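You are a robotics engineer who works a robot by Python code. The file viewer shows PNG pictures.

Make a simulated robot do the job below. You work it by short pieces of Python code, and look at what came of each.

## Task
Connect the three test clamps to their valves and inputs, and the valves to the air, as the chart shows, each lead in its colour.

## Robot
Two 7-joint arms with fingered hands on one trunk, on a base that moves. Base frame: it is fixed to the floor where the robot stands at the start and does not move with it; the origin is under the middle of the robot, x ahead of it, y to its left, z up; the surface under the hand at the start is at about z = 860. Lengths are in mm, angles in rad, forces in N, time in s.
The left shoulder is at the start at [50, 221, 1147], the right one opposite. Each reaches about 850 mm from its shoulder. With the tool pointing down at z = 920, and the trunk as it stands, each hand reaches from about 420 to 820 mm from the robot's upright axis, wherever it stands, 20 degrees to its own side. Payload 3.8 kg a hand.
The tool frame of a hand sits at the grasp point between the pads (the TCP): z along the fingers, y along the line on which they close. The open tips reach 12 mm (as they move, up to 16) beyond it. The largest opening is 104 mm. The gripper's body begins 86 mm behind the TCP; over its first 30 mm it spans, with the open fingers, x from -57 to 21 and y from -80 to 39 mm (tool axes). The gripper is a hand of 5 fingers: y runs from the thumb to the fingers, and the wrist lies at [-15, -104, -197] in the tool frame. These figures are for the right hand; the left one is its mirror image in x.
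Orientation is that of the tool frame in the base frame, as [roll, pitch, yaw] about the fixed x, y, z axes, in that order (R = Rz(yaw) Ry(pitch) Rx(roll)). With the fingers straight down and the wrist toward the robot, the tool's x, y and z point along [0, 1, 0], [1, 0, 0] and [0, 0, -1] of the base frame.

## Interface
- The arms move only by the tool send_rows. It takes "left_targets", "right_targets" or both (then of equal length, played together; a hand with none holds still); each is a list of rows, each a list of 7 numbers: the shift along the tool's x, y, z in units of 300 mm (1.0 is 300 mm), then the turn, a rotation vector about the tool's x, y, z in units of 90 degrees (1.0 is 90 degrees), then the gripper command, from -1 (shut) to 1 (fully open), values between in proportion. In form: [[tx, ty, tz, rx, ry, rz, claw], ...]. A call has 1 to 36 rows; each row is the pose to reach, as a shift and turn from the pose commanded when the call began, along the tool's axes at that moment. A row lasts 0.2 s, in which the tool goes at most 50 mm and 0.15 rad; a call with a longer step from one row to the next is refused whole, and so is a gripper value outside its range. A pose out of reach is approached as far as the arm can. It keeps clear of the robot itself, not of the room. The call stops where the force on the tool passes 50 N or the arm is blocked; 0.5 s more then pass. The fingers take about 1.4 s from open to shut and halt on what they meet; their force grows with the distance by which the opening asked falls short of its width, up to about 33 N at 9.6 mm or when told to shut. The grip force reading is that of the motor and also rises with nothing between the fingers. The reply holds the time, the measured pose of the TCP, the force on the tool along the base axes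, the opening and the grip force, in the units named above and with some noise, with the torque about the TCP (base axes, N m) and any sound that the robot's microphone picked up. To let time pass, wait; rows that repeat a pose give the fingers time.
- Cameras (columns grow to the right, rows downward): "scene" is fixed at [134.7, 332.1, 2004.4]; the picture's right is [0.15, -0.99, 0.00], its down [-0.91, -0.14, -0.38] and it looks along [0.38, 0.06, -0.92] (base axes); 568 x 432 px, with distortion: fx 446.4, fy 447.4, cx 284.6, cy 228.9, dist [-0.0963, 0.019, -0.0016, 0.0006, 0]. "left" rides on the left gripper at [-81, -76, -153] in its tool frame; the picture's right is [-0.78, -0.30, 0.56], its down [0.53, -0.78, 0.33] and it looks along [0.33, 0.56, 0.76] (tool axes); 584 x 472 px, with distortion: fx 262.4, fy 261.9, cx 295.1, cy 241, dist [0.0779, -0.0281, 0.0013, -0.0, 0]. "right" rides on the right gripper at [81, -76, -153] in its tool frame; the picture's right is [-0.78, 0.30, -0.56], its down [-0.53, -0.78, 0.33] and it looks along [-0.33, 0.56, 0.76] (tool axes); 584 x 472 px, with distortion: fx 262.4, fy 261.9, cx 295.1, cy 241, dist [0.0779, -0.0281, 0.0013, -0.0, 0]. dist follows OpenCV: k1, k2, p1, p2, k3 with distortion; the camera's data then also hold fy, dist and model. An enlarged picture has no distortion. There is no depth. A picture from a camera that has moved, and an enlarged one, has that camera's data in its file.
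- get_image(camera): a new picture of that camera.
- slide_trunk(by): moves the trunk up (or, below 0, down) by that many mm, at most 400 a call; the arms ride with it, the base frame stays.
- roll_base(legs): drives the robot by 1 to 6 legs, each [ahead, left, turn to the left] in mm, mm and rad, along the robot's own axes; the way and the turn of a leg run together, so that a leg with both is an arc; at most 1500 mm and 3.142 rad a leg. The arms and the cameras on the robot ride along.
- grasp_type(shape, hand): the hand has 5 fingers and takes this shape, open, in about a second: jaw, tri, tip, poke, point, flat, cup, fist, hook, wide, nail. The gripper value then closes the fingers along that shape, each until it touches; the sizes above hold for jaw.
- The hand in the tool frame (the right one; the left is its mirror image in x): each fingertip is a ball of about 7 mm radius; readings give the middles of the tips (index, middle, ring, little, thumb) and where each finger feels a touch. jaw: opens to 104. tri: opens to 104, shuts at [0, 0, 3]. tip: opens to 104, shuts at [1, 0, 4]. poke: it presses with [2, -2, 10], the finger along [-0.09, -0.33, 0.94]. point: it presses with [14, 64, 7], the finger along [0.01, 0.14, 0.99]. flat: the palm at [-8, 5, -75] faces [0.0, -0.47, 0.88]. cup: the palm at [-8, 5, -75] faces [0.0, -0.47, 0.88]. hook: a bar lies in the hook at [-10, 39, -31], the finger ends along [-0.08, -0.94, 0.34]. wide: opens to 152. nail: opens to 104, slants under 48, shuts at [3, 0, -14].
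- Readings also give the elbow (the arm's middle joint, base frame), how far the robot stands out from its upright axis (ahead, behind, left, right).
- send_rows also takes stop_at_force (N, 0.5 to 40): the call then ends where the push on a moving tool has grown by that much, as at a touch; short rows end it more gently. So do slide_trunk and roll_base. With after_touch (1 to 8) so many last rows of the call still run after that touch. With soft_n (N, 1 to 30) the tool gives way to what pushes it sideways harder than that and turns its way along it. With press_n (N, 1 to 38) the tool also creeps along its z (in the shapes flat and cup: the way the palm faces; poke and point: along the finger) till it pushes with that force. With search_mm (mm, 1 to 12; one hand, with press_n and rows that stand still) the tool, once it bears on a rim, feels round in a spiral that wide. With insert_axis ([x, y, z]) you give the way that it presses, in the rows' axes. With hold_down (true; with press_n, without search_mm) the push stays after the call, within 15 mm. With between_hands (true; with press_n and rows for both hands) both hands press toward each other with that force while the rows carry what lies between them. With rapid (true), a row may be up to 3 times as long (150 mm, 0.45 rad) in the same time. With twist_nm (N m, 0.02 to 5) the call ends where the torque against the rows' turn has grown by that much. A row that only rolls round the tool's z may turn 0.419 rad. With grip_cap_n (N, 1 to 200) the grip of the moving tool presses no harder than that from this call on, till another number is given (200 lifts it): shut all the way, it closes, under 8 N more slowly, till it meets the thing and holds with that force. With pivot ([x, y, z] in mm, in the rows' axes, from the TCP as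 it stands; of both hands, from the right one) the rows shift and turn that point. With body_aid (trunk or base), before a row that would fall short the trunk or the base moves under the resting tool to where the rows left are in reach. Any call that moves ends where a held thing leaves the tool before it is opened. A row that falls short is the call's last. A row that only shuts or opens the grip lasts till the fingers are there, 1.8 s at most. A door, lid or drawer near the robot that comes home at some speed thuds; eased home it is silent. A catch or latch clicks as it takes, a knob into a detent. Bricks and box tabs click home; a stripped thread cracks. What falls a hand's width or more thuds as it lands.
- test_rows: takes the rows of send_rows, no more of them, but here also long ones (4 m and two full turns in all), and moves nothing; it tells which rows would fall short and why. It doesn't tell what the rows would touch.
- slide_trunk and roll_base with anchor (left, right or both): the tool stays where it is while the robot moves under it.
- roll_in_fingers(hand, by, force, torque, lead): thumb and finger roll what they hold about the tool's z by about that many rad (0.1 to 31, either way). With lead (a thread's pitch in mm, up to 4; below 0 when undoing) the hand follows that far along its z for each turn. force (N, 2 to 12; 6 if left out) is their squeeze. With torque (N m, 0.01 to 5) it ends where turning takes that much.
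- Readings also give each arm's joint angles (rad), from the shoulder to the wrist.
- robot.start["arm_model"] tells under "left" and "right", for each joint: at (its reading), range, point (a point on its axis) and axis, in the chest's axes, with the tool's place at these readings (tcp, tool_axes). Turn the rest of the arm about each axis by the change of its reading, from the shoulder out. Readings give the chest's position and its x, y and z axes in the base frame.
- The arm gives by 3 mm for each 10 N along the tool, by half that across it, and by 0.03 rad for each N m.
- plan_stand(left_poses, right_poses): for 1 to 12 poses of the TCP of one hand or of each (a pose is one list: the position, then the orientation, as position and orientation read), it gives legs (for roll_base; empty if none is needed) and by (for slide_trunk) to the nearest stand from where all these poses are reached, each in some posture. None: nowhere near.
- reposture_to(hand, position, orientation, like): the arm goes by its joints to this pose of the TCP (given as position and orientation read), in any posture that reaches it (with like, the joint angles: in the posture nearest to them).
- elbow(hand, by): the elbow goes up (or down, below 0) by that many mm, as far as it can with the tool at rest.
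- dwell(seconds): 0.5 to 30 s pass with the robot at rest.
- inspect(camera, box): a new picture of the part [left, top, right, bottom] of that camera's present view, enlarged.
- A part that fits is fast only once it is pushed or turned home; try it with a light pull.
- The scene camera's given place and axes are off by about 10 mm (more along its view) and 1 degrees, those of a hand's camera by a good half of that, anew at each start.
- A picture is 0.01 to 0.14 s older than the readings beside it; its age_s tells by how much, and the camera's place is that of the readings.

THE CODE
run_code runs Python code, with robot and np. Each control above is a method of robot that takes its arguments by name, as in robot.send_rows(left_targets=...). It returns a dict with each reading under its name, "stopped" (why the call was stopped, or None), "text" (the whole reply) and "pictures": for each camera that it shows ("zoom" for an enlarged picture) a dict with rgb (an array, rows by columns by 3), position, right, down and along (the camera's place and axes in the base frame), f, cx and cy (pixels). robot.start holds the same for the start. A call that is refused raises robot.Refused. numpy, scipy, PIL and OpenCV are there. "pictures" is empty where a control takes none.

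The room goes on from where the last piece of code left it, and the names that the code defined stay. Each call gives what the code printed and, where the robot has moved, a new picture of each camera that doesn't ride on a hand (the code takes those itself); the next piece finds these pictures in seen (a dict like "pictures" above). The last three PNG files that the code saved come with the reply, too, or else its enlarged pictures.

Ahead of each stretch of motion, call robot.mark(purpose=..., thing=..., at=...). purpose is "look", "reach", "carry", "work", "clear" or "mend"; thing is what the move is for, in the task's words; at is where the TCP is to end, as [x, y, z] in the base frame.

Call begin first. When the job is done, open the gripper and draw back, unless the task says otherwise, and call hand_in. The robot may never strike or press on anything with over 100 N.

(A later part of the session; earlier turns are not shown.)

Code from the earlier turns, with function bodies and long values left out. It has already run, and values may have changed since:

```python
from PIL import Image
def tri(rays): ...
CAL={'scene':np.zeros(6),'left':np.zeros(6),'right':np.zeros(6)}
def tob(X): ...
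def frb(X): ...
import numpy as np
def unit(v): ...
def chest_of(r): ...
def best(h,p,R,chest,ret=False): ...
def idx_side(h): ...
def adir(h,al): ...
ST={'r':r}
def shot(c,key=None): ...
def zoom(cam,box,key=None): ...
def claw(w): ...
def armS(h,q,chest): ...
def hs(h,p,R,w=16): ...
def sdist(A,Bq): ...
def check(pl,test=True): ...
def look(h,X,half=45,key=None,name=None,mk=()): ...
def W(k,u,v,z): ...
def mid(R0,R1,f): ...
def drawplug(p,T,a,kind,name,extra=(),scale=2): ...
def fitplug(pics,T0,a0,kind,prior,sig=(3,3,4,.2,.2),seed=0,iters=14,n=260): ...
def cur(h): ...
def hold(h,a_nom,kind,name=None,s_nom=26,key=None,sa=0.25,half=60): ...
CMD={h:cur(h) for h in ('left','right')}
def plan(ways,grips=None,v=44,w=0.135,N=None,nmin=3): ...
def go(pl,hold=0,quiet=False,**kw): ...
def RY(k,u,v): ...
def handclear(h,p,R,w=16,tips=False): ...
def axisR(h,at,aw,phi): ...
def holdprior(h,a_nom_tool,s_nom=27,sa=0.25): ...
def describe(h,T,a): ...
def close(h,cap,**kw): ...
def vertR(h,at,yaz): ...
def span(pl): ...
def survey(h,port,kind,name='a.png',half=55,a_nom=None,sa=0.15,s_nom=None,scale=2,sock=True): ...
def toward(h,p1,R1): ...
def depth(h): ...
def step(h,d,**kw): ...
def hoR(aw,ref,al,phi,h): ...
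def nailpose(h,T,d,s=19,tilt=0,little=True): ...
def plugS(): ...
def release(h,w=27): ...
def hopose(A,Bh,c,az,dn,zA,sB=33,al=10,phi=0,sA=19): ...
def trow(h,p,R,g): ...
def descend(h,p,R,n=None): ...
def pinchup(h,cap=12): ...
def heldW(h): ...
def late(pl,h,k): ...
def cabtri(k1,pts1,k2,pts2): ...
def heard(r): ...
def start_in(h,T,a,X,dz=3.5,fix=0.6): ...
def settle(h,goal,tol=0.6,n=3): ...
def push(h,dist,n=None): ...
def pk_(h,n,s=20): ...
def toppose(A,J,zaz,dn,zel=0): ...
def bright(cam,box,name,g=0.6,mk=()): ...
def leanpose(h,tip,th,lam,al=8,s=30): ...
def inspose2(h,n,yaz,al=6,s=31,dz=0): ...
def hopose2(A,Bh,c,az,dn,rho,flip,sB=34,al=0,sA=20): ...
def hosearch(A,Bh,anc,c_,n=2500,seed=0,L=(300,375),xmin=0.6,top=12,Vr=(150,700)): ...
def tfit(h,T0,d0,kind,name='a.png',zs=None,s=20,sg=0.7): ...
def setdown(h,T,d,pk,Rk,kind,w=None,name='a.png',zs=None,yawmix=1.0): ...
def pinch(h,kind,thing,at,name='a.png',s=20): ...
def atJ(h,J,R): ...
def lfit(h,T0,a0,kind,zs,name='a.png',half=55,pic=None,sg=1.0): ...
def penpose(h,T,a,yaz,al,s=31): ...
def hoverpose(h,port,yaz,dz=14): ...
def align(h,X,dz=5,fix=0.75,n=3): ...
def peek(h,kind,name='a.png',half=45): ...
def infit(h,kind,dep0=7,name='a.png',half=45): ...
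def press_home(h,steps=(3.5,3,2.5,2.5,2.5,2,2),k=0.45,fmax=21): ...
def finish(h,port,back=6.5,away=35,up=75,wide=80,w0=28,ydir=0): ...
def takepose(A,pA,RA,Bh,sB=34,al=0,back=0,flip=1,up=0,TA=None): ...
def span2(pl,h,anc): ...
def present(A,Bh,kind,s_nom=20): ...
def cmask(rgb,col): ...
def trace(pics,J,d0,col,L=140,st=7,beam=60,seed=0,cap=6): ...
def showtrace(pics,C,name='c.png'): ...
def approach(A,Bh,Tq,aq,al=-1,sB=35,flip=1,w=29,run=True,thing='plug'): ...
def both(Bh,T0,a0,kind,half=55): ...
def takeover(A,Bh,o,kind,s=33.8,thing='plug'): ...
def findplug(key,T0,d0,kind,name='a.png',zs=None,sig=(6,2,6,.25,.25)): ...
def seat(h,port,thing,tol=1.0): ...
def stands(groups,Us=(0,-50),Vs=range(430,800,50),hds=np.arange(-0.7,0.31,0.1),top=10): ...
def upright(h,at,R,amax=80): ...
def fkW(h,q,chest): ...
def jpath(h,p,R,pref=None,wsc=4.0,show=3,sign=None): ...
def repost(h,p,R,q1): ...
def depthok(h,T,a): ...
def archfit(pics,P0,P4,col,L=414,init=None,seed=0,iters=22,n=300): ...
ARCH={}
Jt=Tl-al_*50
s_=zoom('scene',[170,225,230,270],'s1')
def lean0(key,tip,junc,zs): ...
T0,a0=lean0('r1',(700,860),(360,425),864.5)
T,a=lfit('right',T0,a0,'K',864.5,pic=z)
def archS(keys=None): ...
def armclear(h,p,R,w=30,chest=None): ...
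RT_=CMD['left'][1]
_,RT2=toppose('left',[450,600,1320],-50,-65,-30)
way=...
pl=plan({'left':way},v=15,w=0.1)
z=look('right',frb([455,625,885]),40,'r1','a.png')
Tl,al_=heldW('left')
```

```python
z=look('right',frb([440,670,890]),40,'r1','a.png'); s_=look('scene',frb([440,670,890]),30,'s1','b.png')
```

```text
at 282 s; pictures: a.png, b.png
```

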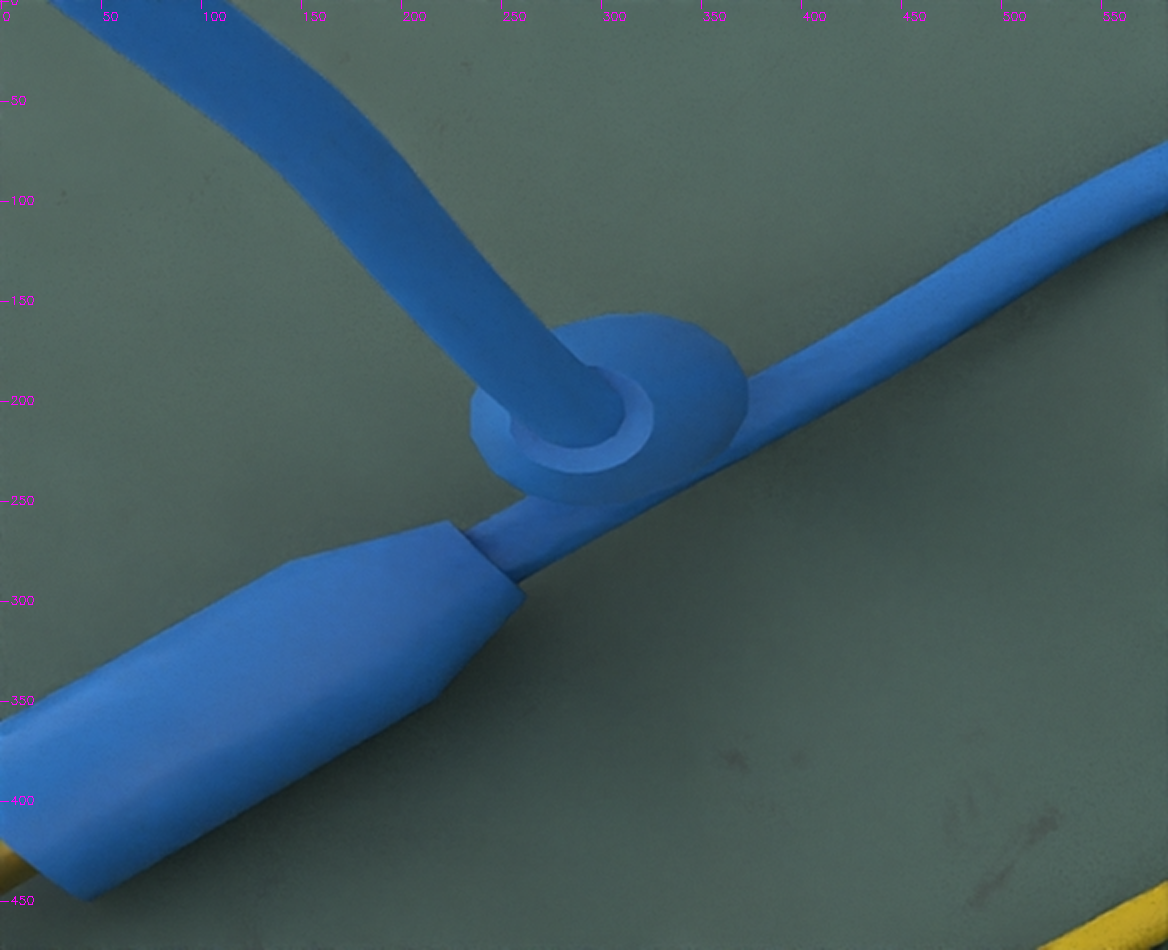

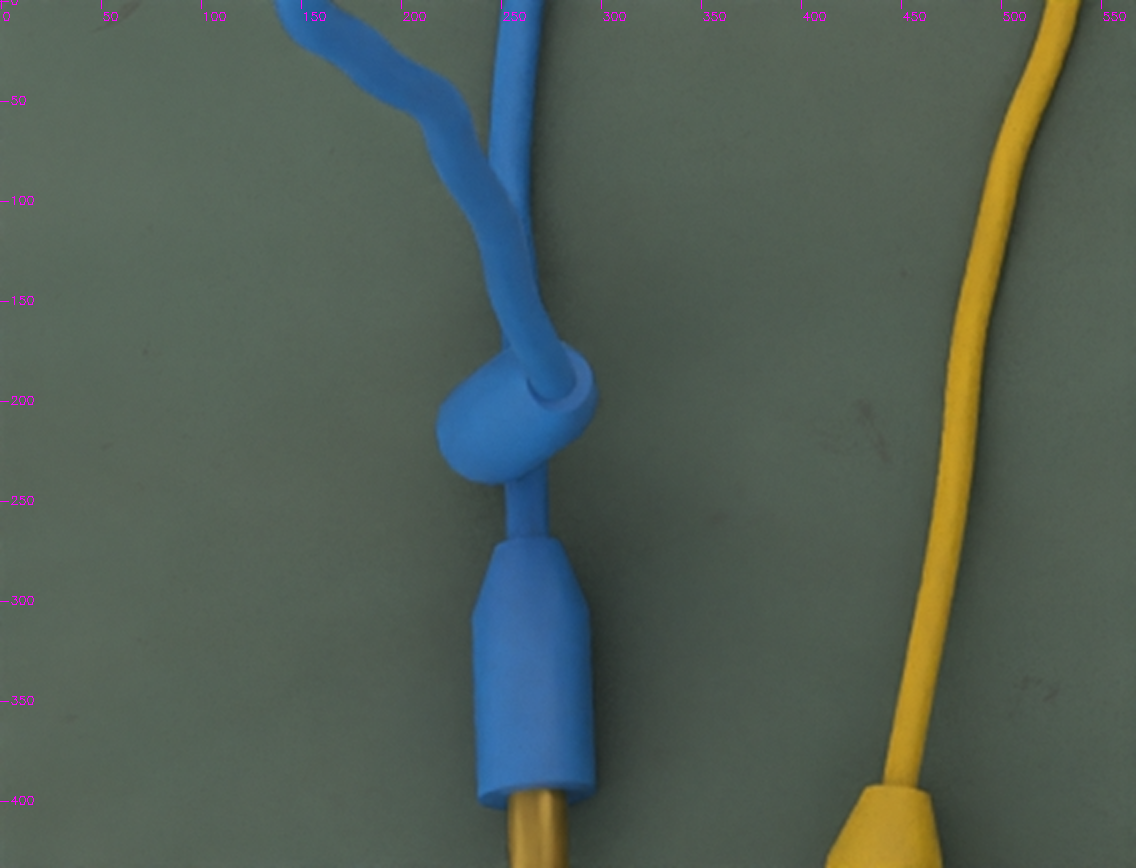

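```python
J0,e=tri([RY('s1',557,385),RY('r1',578,420)]); print(tob(J0),e)
T0=W('r1',668,372,863); a0=unit(T0-J0); print(tob(T0),np.linalg.norm(T0-J0))
T,a,sc,sd=fitplug([z,s_],T0,a0,'K',lambda T_,a_:[(T_[2]-863)/1.5],sig=(3,3,2,.15,.15)); print(tob(T),tob(a*100),sc,'lean',np.degrees(np.arccos(-a[2])),'J',tob(T-a*50)); drawplug(z,T,a,'K','a.png'); drawplug(s_,T,a,'K','b.png')
def leanR(h,a,al,phi=0):
    R=axisR(h,adir(h,al),a,phi)
    if axisR(h,adir(h,al),a,0)[2,0]*idx_side(h)<0: R=axisR(h,adir(h,al),a,phi+180)
    return R
for phi in (-30,-15,0,15,30):
    R=leanR('right',a,3,phi); p=T-a*31-R@[0,0.7,3.]; print(phi,tob(R[:,1]*100),armclear('right',p,R),handclear('right',p,R,32))
```

```text
[445.3 670.  899.3] [0.8534292789721564, 0.853429278972068]
[448.3 692.  863. ] 42.55752589517069
[444.9 693.6 863.8] [ -0.4  50.4 -86.4] 37.5994161410541 lean 30.278648098108622 J [445.1 668.4 907. ]
-30 [86.3 43.8 25.2] (0.36, 12, -36) (35.7, 'table', [1.0, -37.09090909090909, -25.0])
-15 [96.4 23.  13. ] (0.35, 31, -13) (40.5, 'table', [1.0, -37.09090909090909, -25.0])
0 [100.    0.7  -0. ] (0.28, 56, 8) (40.7, 'table', [-9.5, 34.81818181818182, -24.0])
15 [ 96.8 -21.7 -13. ] (0.2, 83, 12) (36.4, 'table', [-9.5, 34.81818181818182, -24.0])
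30 [ 86.9 -42.6 -25.2] (0.12, 108, 23) (32.7, 'table', [-9.5, 34.81818181818182, -24.0])
at 282 s; pictures: a.png, b.png
```

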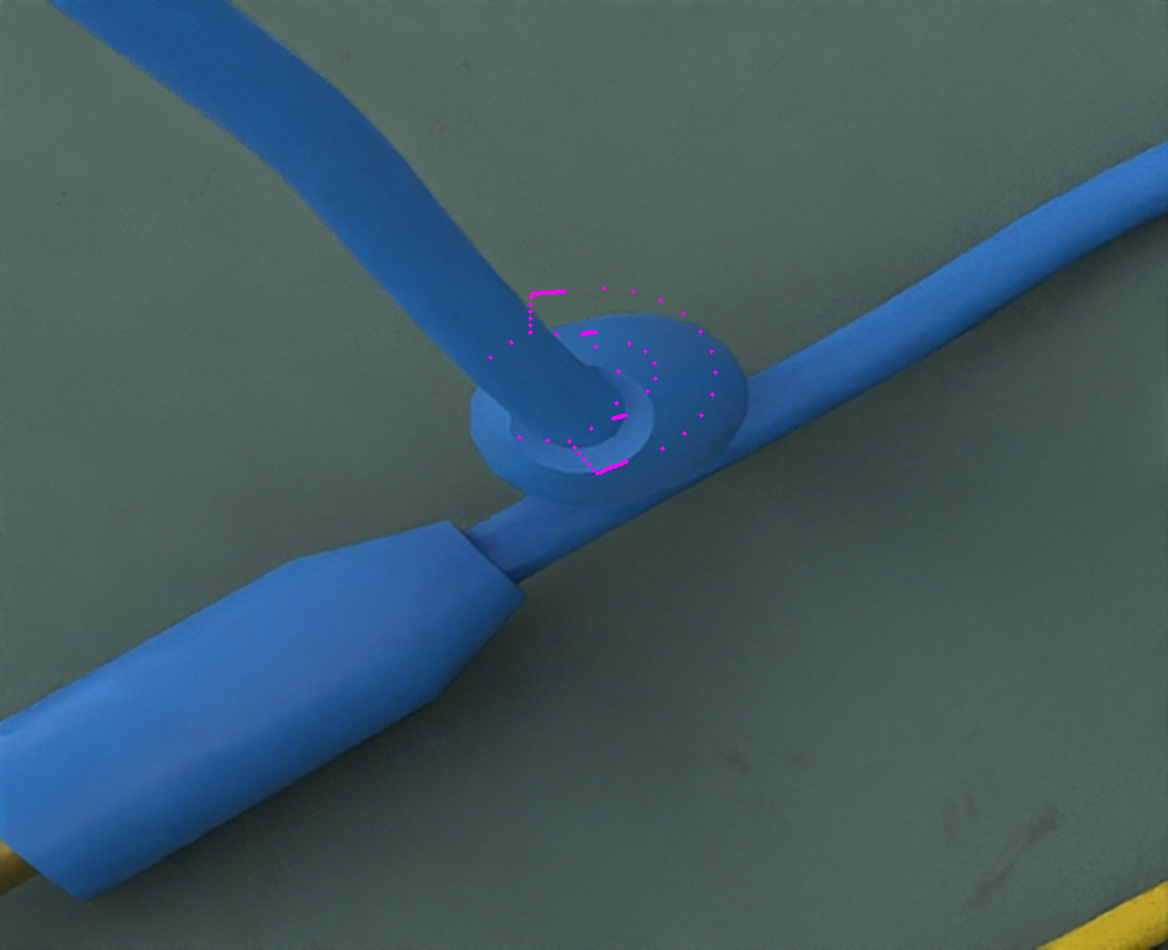

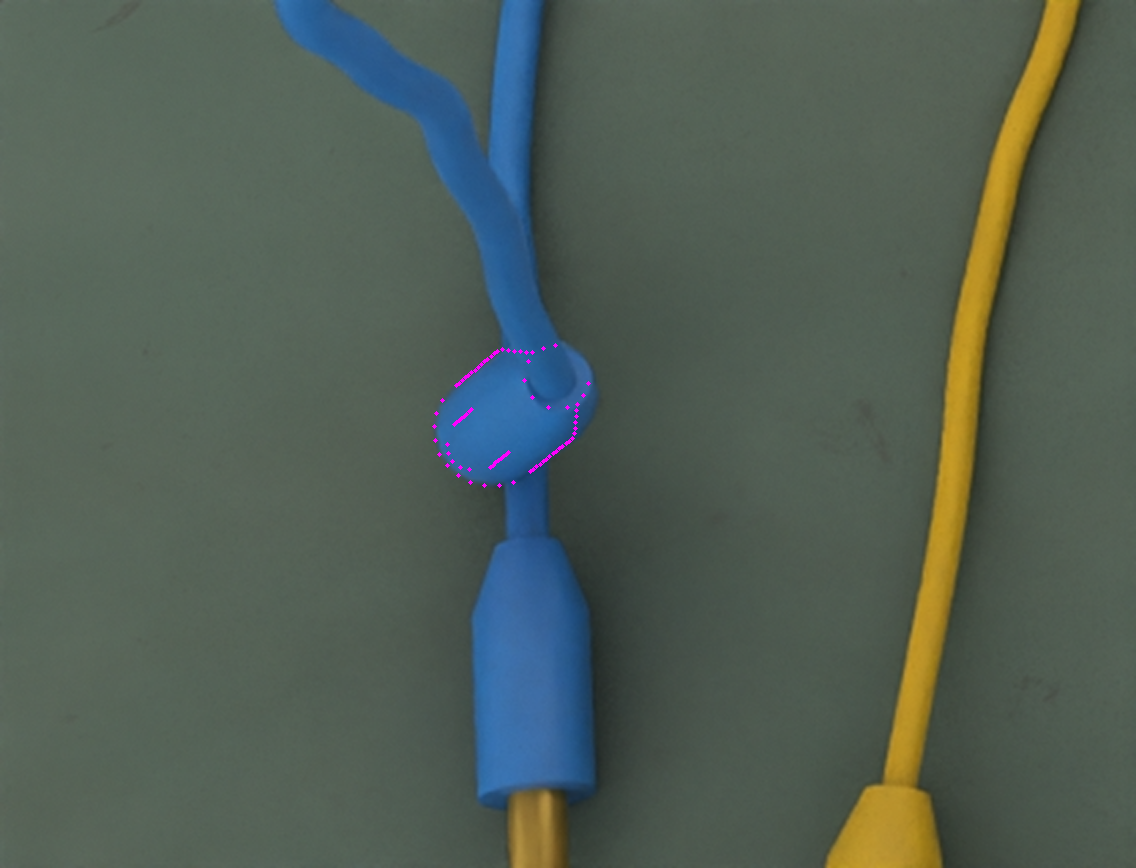

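```python
import inspect
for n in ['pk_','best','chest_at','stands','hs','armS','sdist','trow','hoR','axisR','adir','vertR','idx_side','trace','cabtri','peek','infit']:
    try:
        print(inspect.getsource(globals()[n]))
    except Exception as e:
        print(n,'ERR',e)
s=shot('scene','s'); r_=shot('right','r'); l_=shot('left','l')
Image.fromarray(s['rgb']).resize((1136,864),Image.LANCZOS).save('a.png')
Image.fromarray(r_['rgb']).resize((1168,944),Image.LANCZOS).save('b.png')
Image.fromarray(l_['rgb']).resize((1168,944),Image.LANCZOS).save('c.png')
```

```text
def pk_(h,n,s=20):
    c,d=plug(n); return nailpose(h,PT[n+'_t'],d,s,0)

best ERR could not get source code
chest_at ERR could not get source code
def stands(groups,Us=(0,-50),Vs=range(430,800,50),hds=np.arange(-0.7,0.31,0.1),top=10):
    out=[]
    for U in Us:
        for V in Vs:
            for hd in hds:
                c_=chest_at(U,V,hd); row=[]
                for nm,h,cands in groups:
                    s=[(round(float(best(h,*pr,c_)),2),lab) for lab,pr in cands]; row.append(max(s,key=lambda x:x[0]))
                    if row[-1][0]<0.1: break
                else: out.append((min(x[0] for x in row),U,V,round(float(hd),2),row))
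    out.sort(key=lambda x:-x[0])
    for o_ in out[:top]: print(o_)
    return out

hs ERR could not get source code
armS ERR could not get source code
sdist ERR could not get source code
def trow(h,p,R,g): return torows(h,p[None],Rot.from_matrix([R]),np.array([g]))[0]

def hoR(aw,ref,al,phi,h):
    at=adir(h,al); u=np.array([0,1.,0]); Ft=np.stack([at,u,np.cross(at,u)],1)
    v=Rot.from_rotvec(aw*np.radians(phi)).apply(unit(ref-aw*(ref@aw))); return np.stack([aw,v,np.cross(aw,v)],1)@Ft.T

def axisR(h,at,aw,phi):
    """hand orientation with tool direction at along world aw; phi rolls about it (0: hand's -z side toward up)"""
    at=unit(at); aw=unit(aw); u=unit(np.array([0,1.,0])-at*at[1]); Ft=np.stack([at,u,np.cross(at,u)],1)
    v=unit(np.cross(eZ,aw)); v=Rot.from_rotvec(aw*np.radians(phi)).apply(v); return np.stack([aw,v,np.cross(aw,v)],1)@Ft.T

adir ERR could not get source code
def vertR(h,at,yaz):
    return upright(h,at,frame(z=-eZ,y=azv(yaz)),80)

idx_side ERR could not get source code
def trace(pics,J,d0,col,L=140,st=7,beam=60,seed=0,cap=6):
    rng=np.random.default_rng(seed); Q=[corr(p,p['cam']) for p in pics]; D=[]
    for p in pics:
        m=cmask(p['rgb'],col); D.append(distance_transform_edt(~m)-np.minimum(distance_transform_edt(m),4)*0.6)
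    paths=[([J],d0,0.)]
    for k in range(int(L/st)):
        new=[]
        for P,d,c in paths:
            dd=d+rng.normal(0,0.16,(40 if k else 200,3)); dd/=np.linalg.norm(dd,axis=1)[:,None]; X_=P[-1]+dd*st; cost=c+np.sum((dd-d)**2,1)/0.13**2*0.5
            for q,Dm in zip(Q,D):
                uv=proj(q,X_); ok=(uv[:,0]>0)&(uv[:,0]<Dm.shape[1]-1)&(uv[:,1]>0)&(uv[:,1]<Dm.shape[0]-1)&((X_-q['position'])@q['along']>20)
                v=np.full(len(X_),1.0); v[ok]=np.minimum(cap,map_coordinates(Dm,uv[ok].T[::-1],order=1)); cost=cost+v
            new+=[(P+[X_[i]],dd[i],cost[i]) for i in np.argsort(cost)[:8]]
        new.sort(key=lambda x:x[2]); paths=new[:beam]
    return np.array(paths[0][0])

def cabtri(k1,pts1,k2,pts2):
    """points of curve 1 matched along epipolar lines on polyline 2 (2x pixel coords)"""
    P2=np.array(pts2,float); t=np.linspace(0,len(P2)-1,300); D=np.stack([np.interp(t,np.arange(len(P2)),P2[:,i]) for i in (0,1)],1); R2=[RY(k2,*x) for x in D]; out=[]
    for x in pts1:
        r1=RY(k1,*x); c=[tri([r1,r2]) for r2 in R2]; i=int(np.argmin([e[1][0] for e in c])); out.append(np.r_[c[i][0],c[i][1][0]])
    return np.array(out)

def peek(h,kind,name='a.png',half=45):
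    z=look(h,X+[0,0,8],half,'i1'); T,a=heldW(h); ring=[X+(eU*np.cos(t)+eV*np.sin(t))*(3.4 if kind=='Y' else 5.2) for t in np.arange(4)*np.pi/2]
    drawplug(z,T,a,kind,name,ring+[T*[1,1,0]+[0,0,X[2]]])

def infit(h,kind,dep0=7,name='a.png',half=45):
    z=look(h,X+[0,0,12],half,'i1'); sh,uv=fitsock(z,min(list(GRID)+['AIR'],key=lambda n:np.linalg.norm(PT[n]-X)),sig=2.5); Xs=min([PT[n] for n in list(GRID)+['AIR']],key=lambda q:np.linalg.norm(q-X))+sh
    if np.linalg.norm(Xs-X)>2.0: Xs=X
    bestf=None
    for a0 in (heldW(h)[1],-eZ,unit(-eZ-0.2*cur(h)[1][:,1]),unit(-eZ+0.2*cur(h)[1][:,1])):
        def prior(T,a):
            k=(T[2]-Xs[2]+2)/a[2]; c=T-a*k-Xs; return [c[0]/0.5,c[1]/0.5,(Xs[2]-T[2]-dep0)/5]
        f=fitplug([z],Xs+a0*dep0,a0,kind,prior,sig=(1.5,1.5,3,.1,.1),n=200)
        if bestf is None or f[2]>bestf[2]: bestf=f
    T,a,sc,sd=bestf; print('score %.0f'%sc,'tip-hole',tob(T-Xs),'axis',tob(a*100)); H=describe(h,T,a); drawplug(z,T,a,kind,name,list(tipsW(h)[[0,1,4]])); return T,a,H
at 282 s; pictures: a.png, b.png, c.png
```

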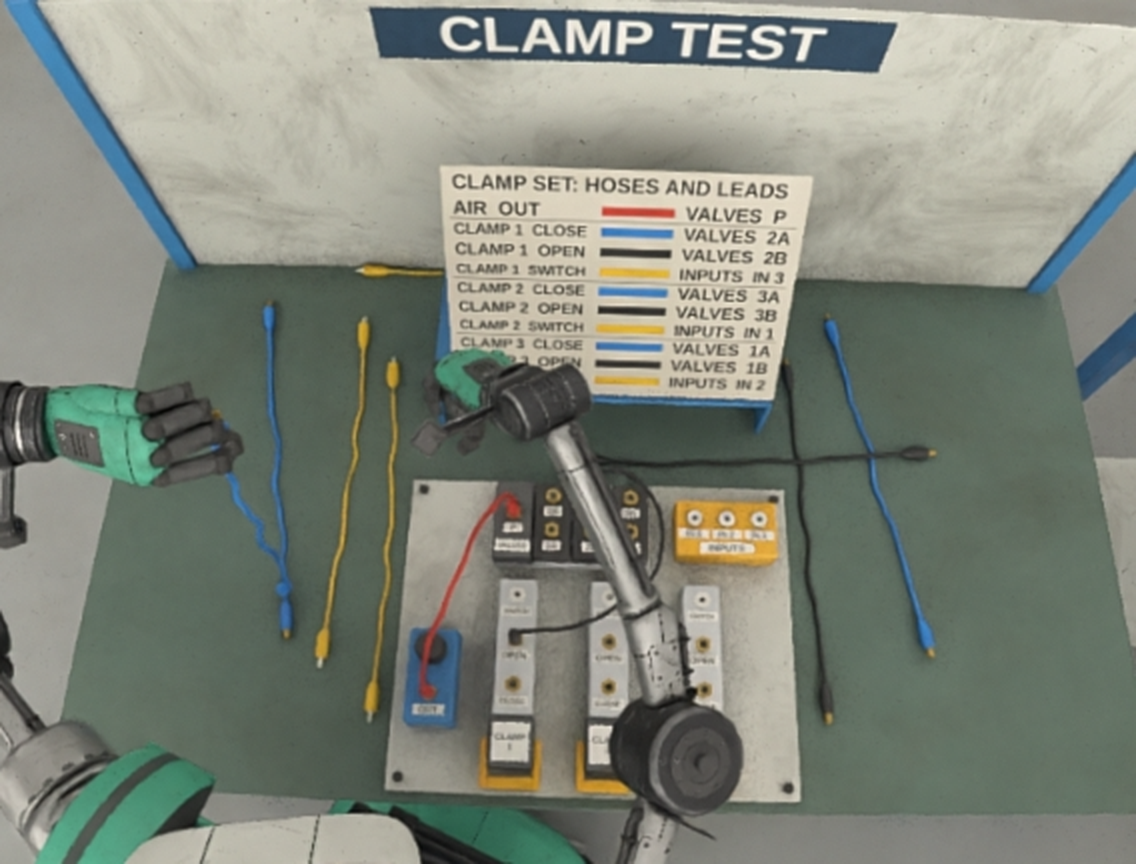

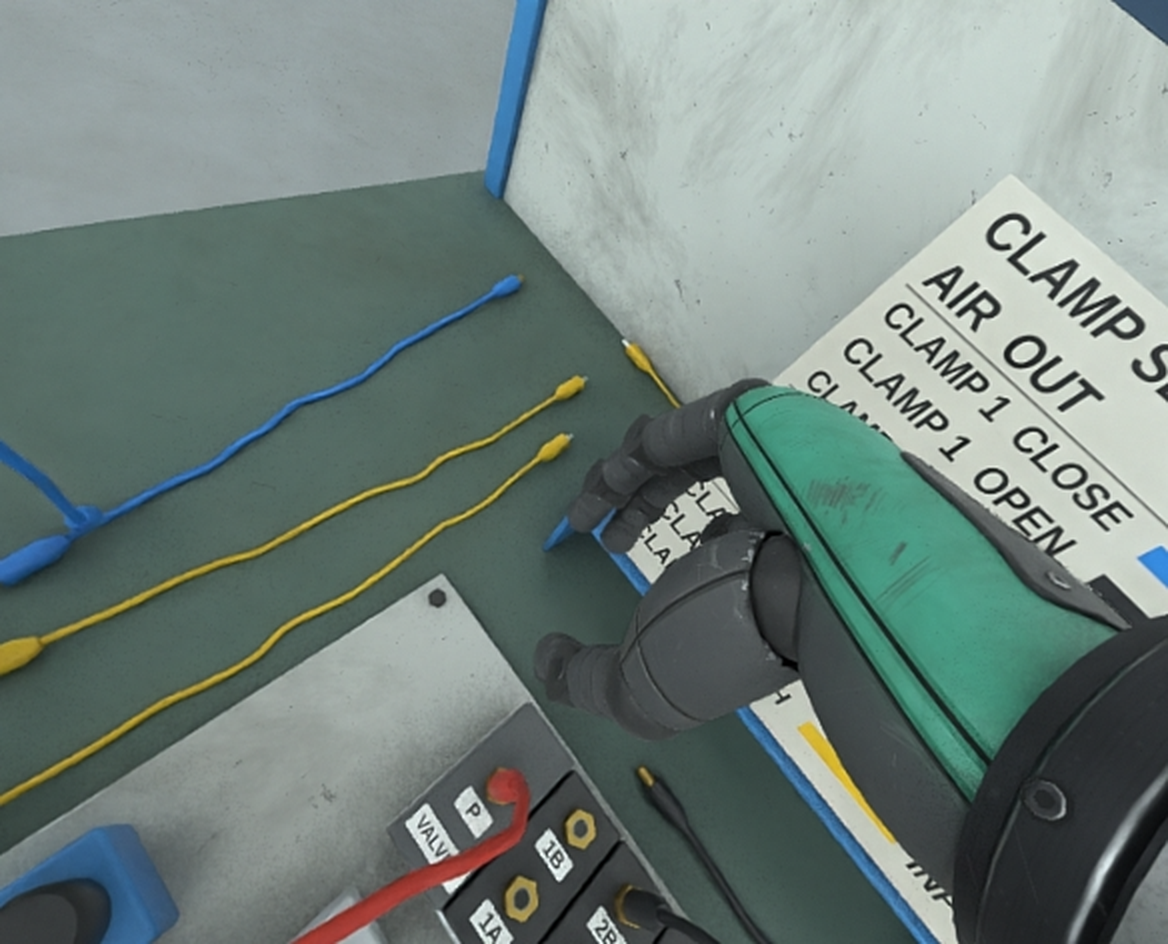

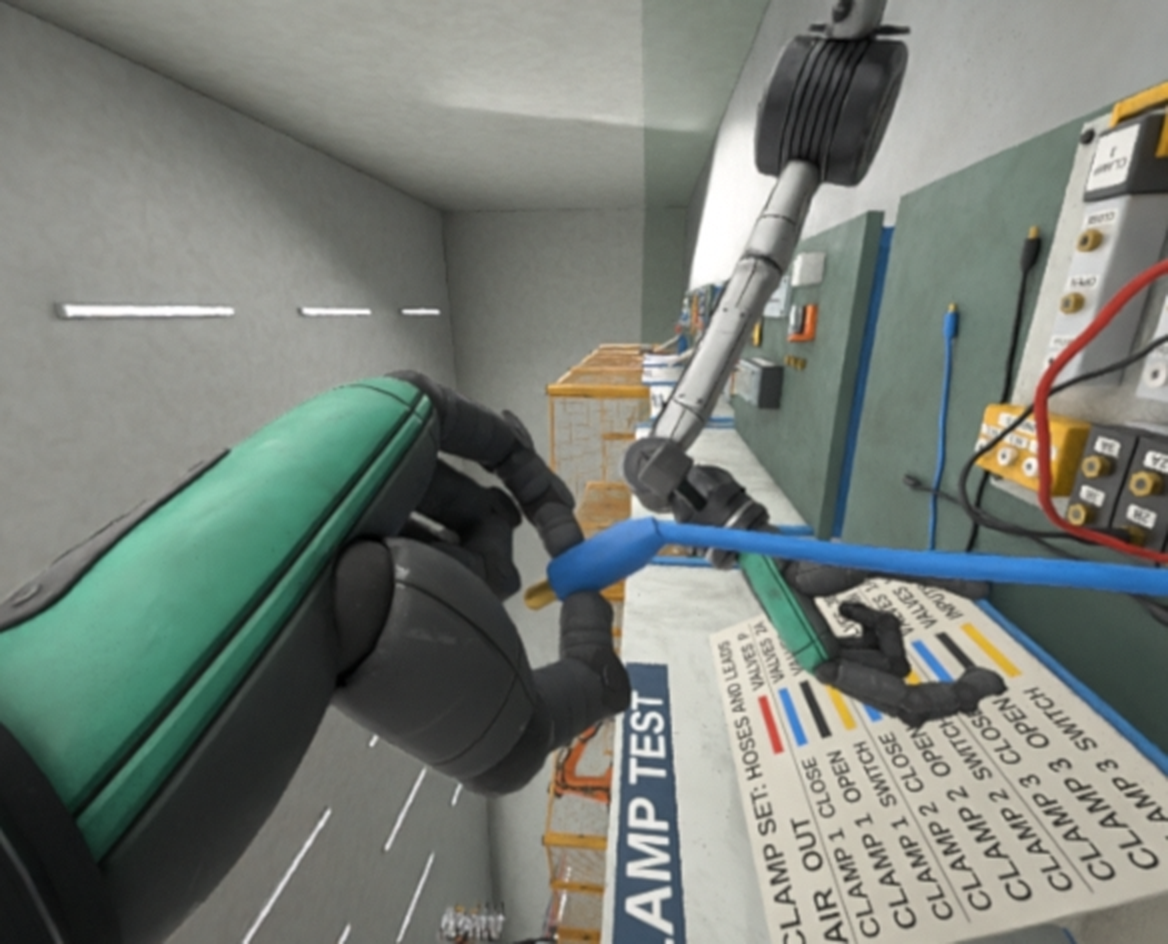

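```python
print(tob(T),tob(a*100))
zr=look('right',T-a*28,45,'lf'); zs_=look('scene',T-a*28,30,'ls') if 'scene' in CAL else None
T2,a2,sc,sd=fitplug([zr,zs_],T,a,'K',lambda T_,a_:[(T_[2]-864)/2]+list((a_-a)/0.2),sig=(3,3,2,.12,.12)); print(tob(T2),tob(a2*100),sc)
drawplug(zr,T2,a2,'K','a.png'); drawplug(zs_,T2,a2,'K','b.png')
ch=chest_of(ST['r'])
for al in (3,10):
  for phi in (10,0,-8,-15):
    R=leanR('right',a2,al,phi); p=T2-a2*31-R@[0,0.7,3.]
    print(al,phi,tob(p),armclear('right',p,R),handclear('right',p,R,30),tob(R[:,1]*100))
print(np.round(ST['r']['right_joint angles'],2))
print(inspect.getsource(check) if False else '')
```

```text
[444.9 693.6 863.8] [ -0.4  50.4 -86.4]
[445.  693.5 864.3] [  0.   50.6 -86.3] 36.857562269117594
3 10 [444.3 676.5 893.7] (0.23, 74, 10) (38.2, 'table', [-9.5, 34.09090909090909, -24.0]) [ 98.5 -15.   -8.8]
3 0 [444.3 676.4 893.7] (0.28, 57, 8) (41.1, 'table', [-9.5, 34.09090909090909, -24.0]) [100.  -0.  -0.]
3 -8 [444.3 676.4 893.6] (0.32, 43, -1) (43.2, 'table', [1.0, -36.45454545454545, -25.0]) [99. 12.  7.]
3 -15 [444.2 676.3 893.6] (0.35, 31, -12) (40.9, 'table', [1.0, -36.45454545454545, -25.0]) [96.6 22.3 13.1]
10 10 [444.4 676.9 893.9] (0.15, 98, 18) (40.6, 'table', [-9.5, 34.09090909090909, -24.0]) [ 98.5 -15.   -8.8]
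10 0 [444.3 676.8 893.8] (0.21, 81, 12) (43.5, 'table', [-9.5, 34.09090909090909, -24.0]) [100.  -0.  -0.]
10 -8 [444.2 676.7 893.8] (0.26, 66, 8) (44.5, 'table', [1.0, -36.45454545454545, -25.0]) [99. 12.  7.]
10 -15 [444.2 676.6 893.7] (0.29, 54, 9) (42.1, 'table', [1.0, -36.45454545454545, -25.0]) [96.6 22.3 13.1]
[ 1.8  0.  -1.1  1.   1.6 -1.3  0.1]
at 282 s; pictures: a.png, b.png
```

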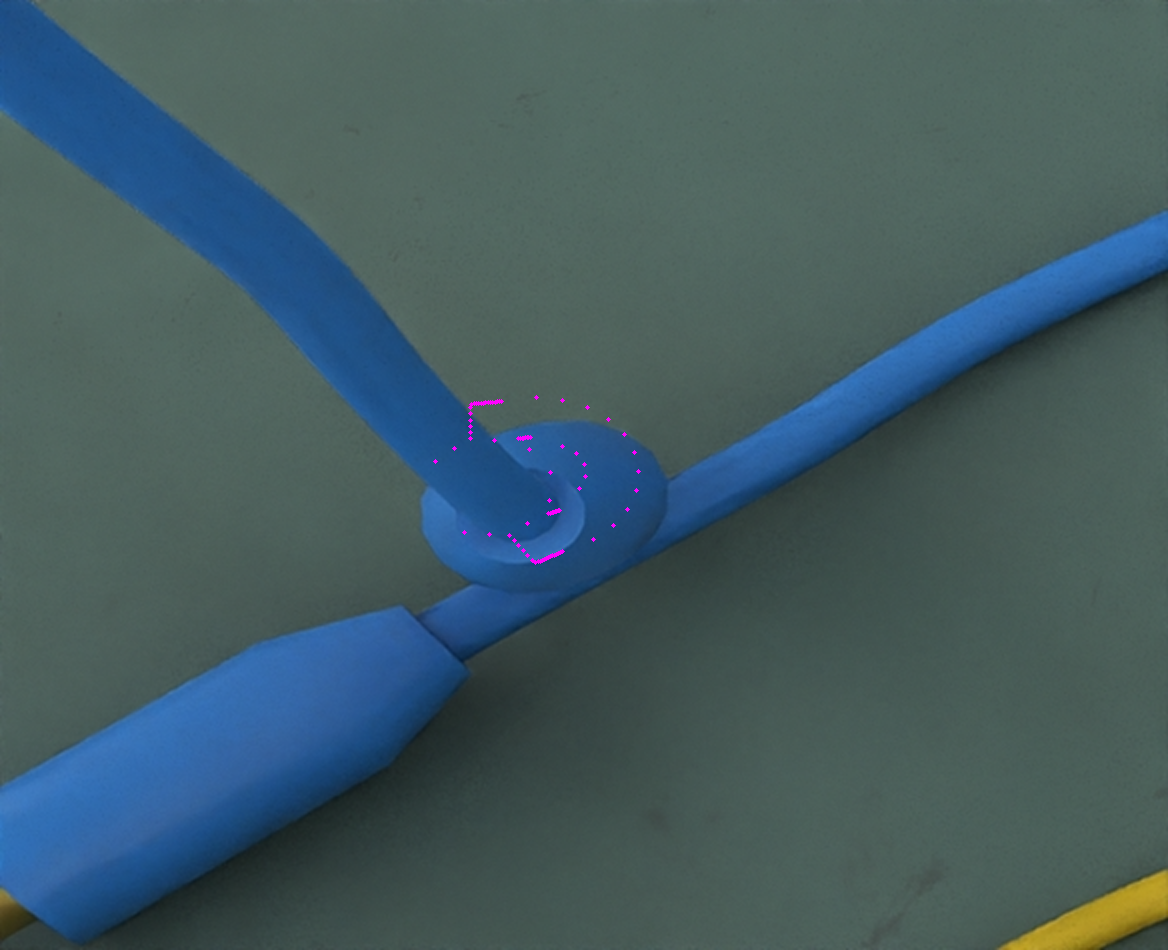

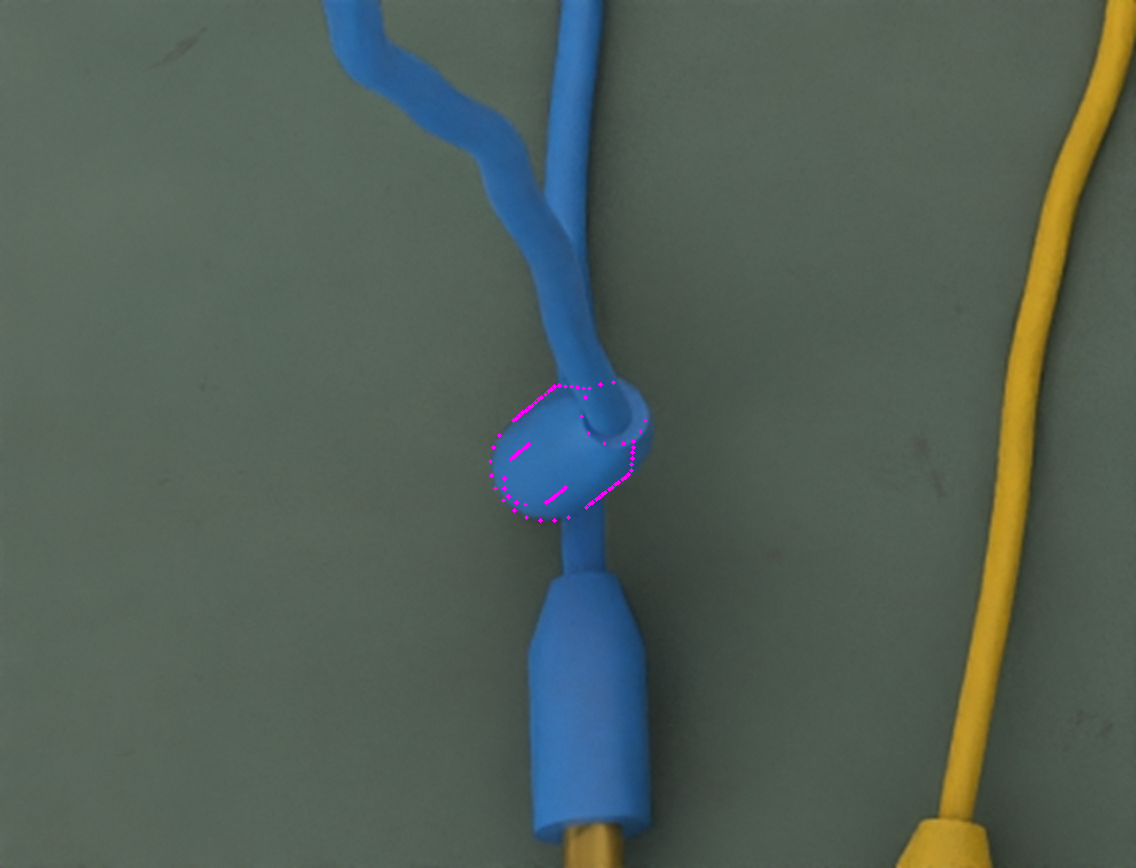

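```python
T,a=T2,a2
def seg(A_,B_,n=30): return np.array([A_+(B_-A_)*f for f in np.linspace(0,1,n)])
def juncW(h): T_,a_=heldW(h); return T_-a_*50
def pathclear(pl,h,extra=None,w=30,keys=None,arm=True):
    ch_=chest_of(ST['r']); out=[]; AS=archS(keys)
    for p_,R_ in zip(pl[h][0],pl[h][1].as_matrix()):
        Hs=hs(h,p_,R_,w); row=[round(sdist(Hs,AS)),round(handclear(h,p_,R_,w)[0])]
        if extra is not None: row.append(round(sdist(Hs,np.c_[extra,np.full(len(extra),3)])))
        if arm:
            b=best(h,p_,R_,ch_,True); row+=[round(float(b[0]),2)]+([round(sdist(armS(h,b[1],ch_),AS))] if b[1] is not None else [])
        out.append(row)
    print(out)
Rg=leanR('right',a,3,-3); pg=T-a*31-Rg@[0,0.7,3.]; pp=pg+Rg@[-38,0,-18]
print(tob(pp))
p0,R0=cur('right')
pl=plan({'right':[(frb([545,545,1070]),mid(R0,Rg,0.5)),(frb([465,612,950]),Rg),(pp,Rg)]},{'right':claw(38)},v=42); check(pl)
pathclear(pl,'right',seg(T-a*50,juncW('left')),38)
print(list(ARCH))
```

```text
[446.2 634.4 892.2]
right N 11 clear 10 (40.6, 'table', [-9.5, 37.0, -24.0]) track (0.48, 0.39, 72) [1.25, 0.02, -1.47, 1.72, 0.6, -1.09, 1.44]
arm-arm 3 84
every row is in reach
right fingertips at the last pose, as now bent (base frame): [[390.0, 700.0, 896.0], [393.0, 685.0, 888.0], [366.0, 638.0, 931.0], [367.0, 625.0, 932.0], [339.0, 683.0, 891.0]]
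[[61, 99, 139, 0.47, 174], [70, 99, 113, 0.47, 156], [83, 99, 80, 0.47, 132], [79, 99, 50, 0.46, 108], [63, 99, 31, 0.48, 84], [45, 99, 25, 0.49, 62], [30, 99, 31, 0.5, 40], [18, 88, 41, 0.48, 19], [12, 59, 35, 0.45, -1], [10, 45, 29, 0.44, -10], [11, 41, 28, 0.43, -14]]
['R']
at 282 s; pictures: scene
```

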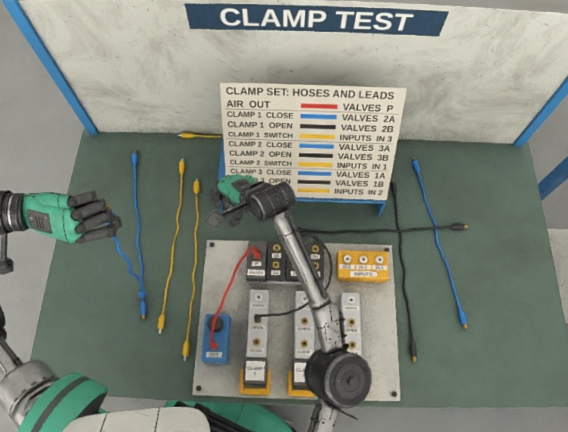

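```python
cab=seg(T-a*50,juncW('left'))
for al in (3,8):
  for phi in (8,0):
    Rg=leanR('right',a,al,phi); pg=T-a*31-Rg@[0,0.7,3.]
    for off in ([-38,0,-18],[-26,0,-14],[-24,0,-24],[0,0,0]):
        pp=pg+Rg@off; print(al,phi,off,armclear('right',pp,Rg,38),round(sdist(hs('right',pp,Rg,38),np.c_[cab,np.full(30,3)])))
```

```text
3 8 [-38, 0, -18] (0.38, 31, 0) 28
3 8 [-26, 0, -14] (0.34, 43, 6) 21
3 8 [-24, 0, -24] (0.35, 44, 10) 20
3 8 [0, 0, 0] (0.24, 71, 8) 3
3 0 [-38, 0, -18] (0.42, 16, -10) 28
3 0 [-26, 0, -14] (0.38, 28, -6) 21
3 0 [-24, 0, -24] (0.39, 29, -1) 20
3 0 [0, 0, 0] (0.28, 57, 8) 4
8 8 [-38, 0, -18] (0.33, 49, 13) 27
8 8 [-26, 0, -14] (0.29, 61, 18) 20
8 8 [-24, 0, -24] (0.29, 63, 23) 19
8 8 [0, 0, 0] (0.19, 88, 14) -6
8 0 [-38, 0, -18] (0.37, 34, 1) 27
8 0 [-26, 0, -14] (0.33, 46, 9) 20
8 0 [-24, 0, -24] (0.33, 48, 13) 19
8 0 [0, 0, 0] (0.23, 74, 8) -5
at 282 s; pictures: none, as the robot has not moved
```

```python
Rg=leanR('right',a,4,5); pg=T-a*31-Rg@[0,0.7,3.]; pp=pg+Rg@[-25,0,-20]
p0,R0=cur('right')
pl=plan({'right':[(frb([545,545,1070]),mid(R0,Rg,0.5)),(frb([462,618,955]),Rg),(pp,Rg)]},{'right':claw(38)},v=42); check(pl)
pathclear(pl,'right',cab,38)
robot.mark(purpose='reach',thing='blue lead, first plug',at=pg.tolist())
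go(pl,hold=1)
T,a=lfit('right',T,a,'K',864,sg=2.0)
```

```text
right N 11 clear 10 (46.7, 'table', [-9.5, 37.0, -24.0]) track (0.54, 0.34, 72) [1.27, -0.06, -1.46, 1.69, 0.61, -1.23, 1.57]
arm-arm 3 78
every row is in reach
right fingertips at the last pose, as now bent (base frame): [[386.0, 707.0, 902.0], [387.0, 692.0, 894.0], [358.0, 649.0, 941.0], [357.0, 636.0, 942.0], [334.0, 696.0, 901.0]]
[[61, 99, 139, 0.47, 174], [70, 99, 111, 0.47, 156], [85, 99, 76, 0.46, 133], [82, 99, 44, 0.45, 110], [70, 99, 20, 0.45, 88], [58, 99, 8, 0.45, 69], [50, 99, 13, 0.44, 49], [43, 90, 26, 0.42, 34], [40, 72, 26, 0.38, 17], [41, 54, 22, 0.36, 8], [41, 47, 20, 0.35, 7]]
["right joints allow a turn about the tool's z of: [1.047, -0.873]"]
err [ 0.3 -2.6  0. ] 0.006 t 285.1 None [] right [442.3 647.2 901.8] F [0.4, 0.2, 0.1] w 37.2 g 0.0 tips [8.8, 25.4, 3.7] [0.9, -27.6, 3.1] touch []
plug [444.1 691.7 861.7] axis [  0.9  51.  -86. ] lean 31 toward 89 score 33
right tip(tool) [22.   0.8 54.3] alpha 4.2 ay 0.7 s 52.2 off [17.5  1.1 -1.3] tip(bench) [444.1 691.7 861.7] tilt 30.7
at 285 s; pictures: scene, a.png
```

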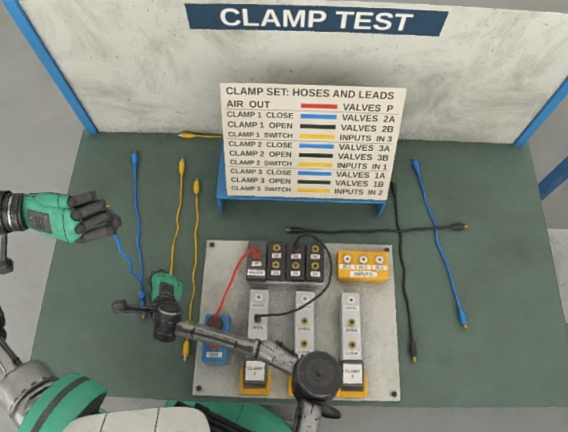

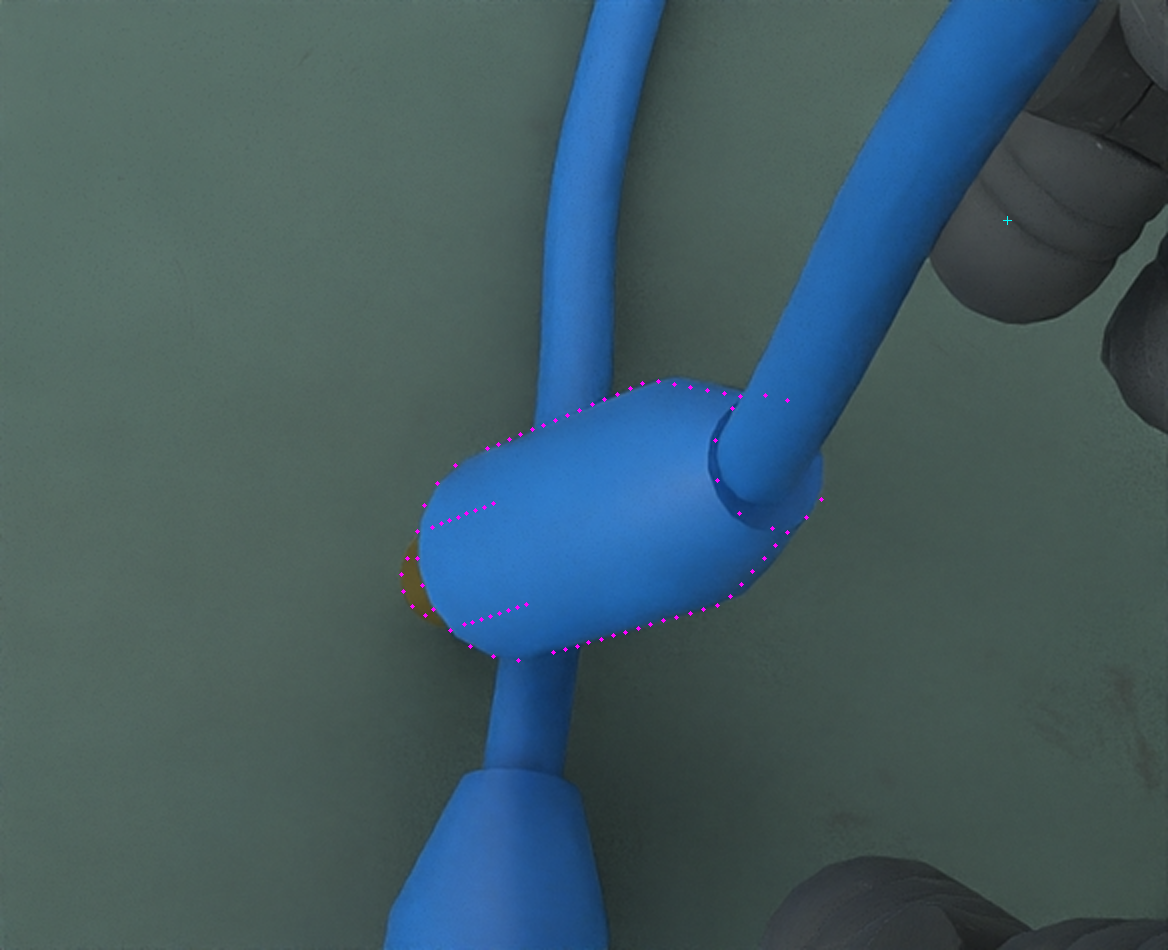

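```python
def leangrab(h,T,a,Rg,kind,s=31,bias=0.8,w=30,name='a.png'):
    pg=T-a*s-Rg@[-bias*idx_side(h),0.7,3.]; p1,R1=toward(h,pg,Rg); p1=0.6*p1+0.4*pg
    p0=CMD[h][0]; d=Rg.T@(p1-p0); pm=p0+Rg@[d[0]*0.45,d[1],d[2]*0.7]
    go(plan({h:[(pm,R1),(p1,R1)]},{h:claw(w)},v=16),hold=1)
    T2,a2=lfit(h,T,a,kind,T[2],name=name,sg=1.0); return T2,a2
Rg=leanR('right',a,4,5)
T,a=leangrab('right',T,a,Rg,'K')
```

```text
["right joints allow a turn about the tool's z of: [0.698, -0.873]"]
err [-1.2 -2.4 -0.2] 0.002 t 287.1 None [] right [444.  676.3 893. ] F [0.5, 0.8, 0.4] w 30.3 g 0.0 tips [7.7, 21.9, 4.1] [0.2, -23.2, 2.3] touch []
plug [445.4 692.2 861.4] axis [  1.9  50.6 -86.3] lean 30 toward 88 score 38
right tip(tool) [ 1.   0.5 34.2] alpha 4.0 ay 0.4 s 30.9 off [-1.   0.7  0.1] tip(bench) [445.4 692.2 861.4] tilt 30.4
at 287 s; pictures: scene, a.png
```

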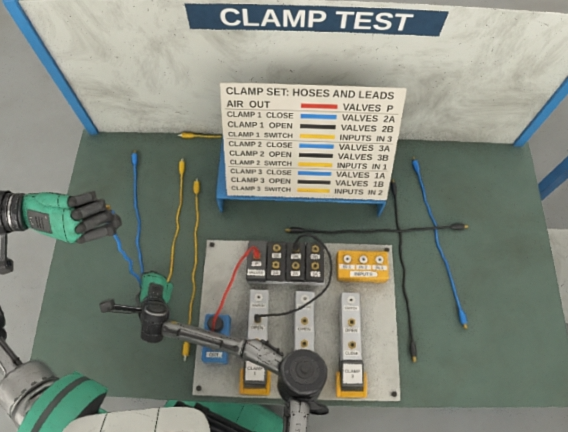

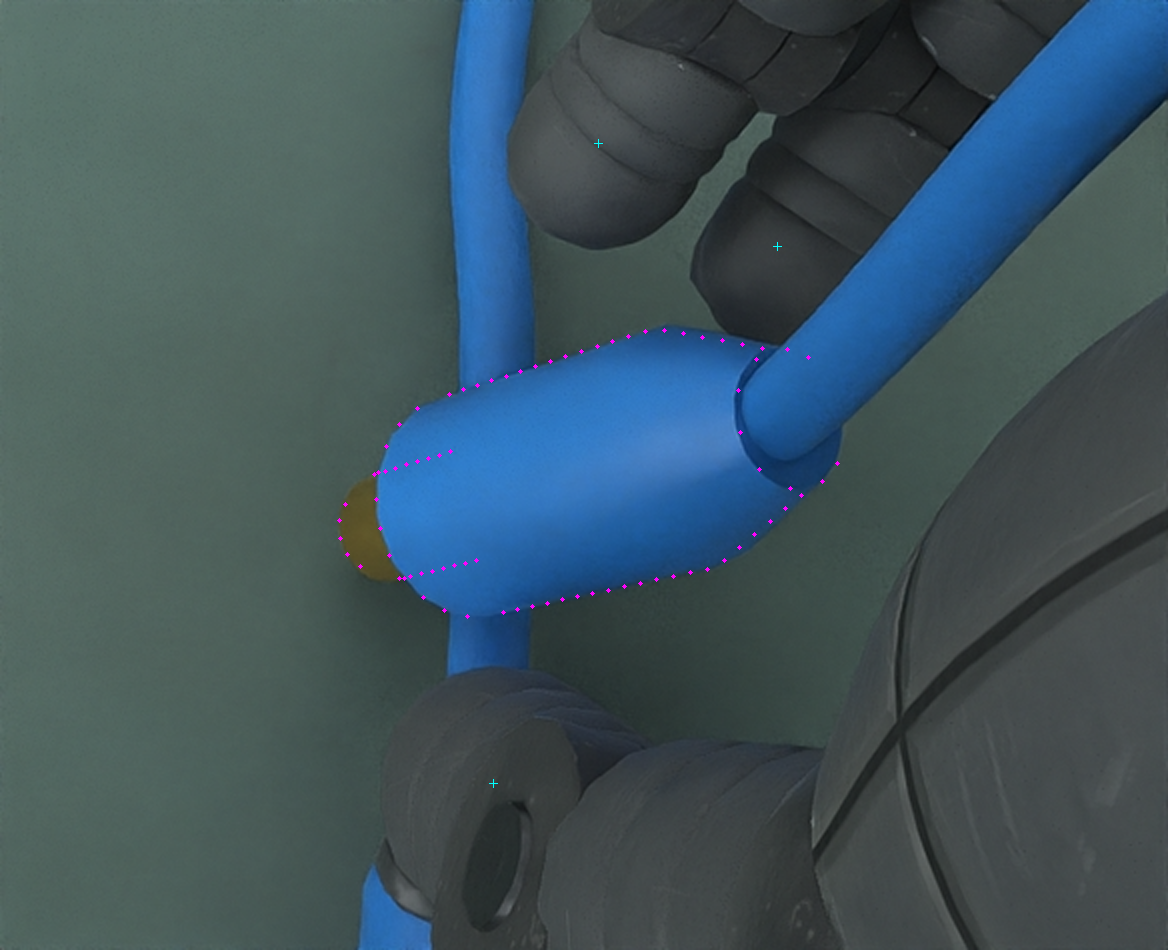

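```python
close('right',18)
hold('right',cur('right')[1].T@a,'K','a.png',s_nom=31)
print(ST['r']['right_touch'])
for port,ys in (('C2C',(60,70,80,90,100,110)),('3A',(30,40,50,60,70,80))):
    for y in ys:
        p,R=hoverpose('right',port,y); print(port,y,armclear('right',p,R,16),handclear('right',p-[0,0,27],R,16))
```

```text
t 288.9 None [] right [444.  676.1 893.2] F [0.8, -0.7, -0.1] w 7.5 g 13.2 tips [8.9, 9.6, 3.7] [-0.1, -13.5, 2.7] touch [[5.0, 6.2, 3.8], [-5.3, 5.8, 4.5], [-0.4, -8.8, 3.1]]
score 27 right tip(tool) [-0.8 -0.9 32.8] alpha -0.5 ay -0.8 s 29.7 off [-0.6  1.5  0. ] tip(bench) [443.8 690.  862.1] tilt 26.1
[[5.0, 6.2, 3.8], [-5.3, 5.8, 4.5], None, None, [-0.4, -8.8, 3.1]]
C2C 60 (0.42, 152, 301) (11.7, 'clamp', [0.0, -15.0, 3.0])
C2C 70 (0.49, 153, 301) (11.7, 'clamp', [0.0, -15.0, 3.0])
C2C 80 (0.57, 153, 299) (11.7, 'clamp', [0.0, -15.0, 3.0])
C2C 90 (0.64, 151, 294) (11.7, 'clamp', [0.0, -15.0, 3.0])
C2C 100 (0.67, 146, 284) (11.7, 'clamp', [0.0, -15.0, 3.0])
C2C 110 (0.61, 141, 271) (11.7, 'clamp', [0.0, -15.0, 3.0])
3A 30 (1.02, 110, 244) (16.6, 'valves', [0.0, -15.0, 3.0])
3A 40 (1.01, 106, 249) (16.6, 'valves', [0.0, -15.0, 3.0])
3A 50 (0.88, 103, 250) (16.6, 'valves', [0.0, -15.0, 3.0])
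3A 60 (0.81, 101, 252) (16.6, 'valves', [0.0, -15.0, 3.0])
3A 70 (0.66, 100, 247) (16.6, 'valves', [0.0, -15.0, 3.0])
3A 80 (0.5, 101, 241) (16.6, 'valves', [0.0, -15.0, 3.0])
at 289 s; pictures: scene, a.png
```

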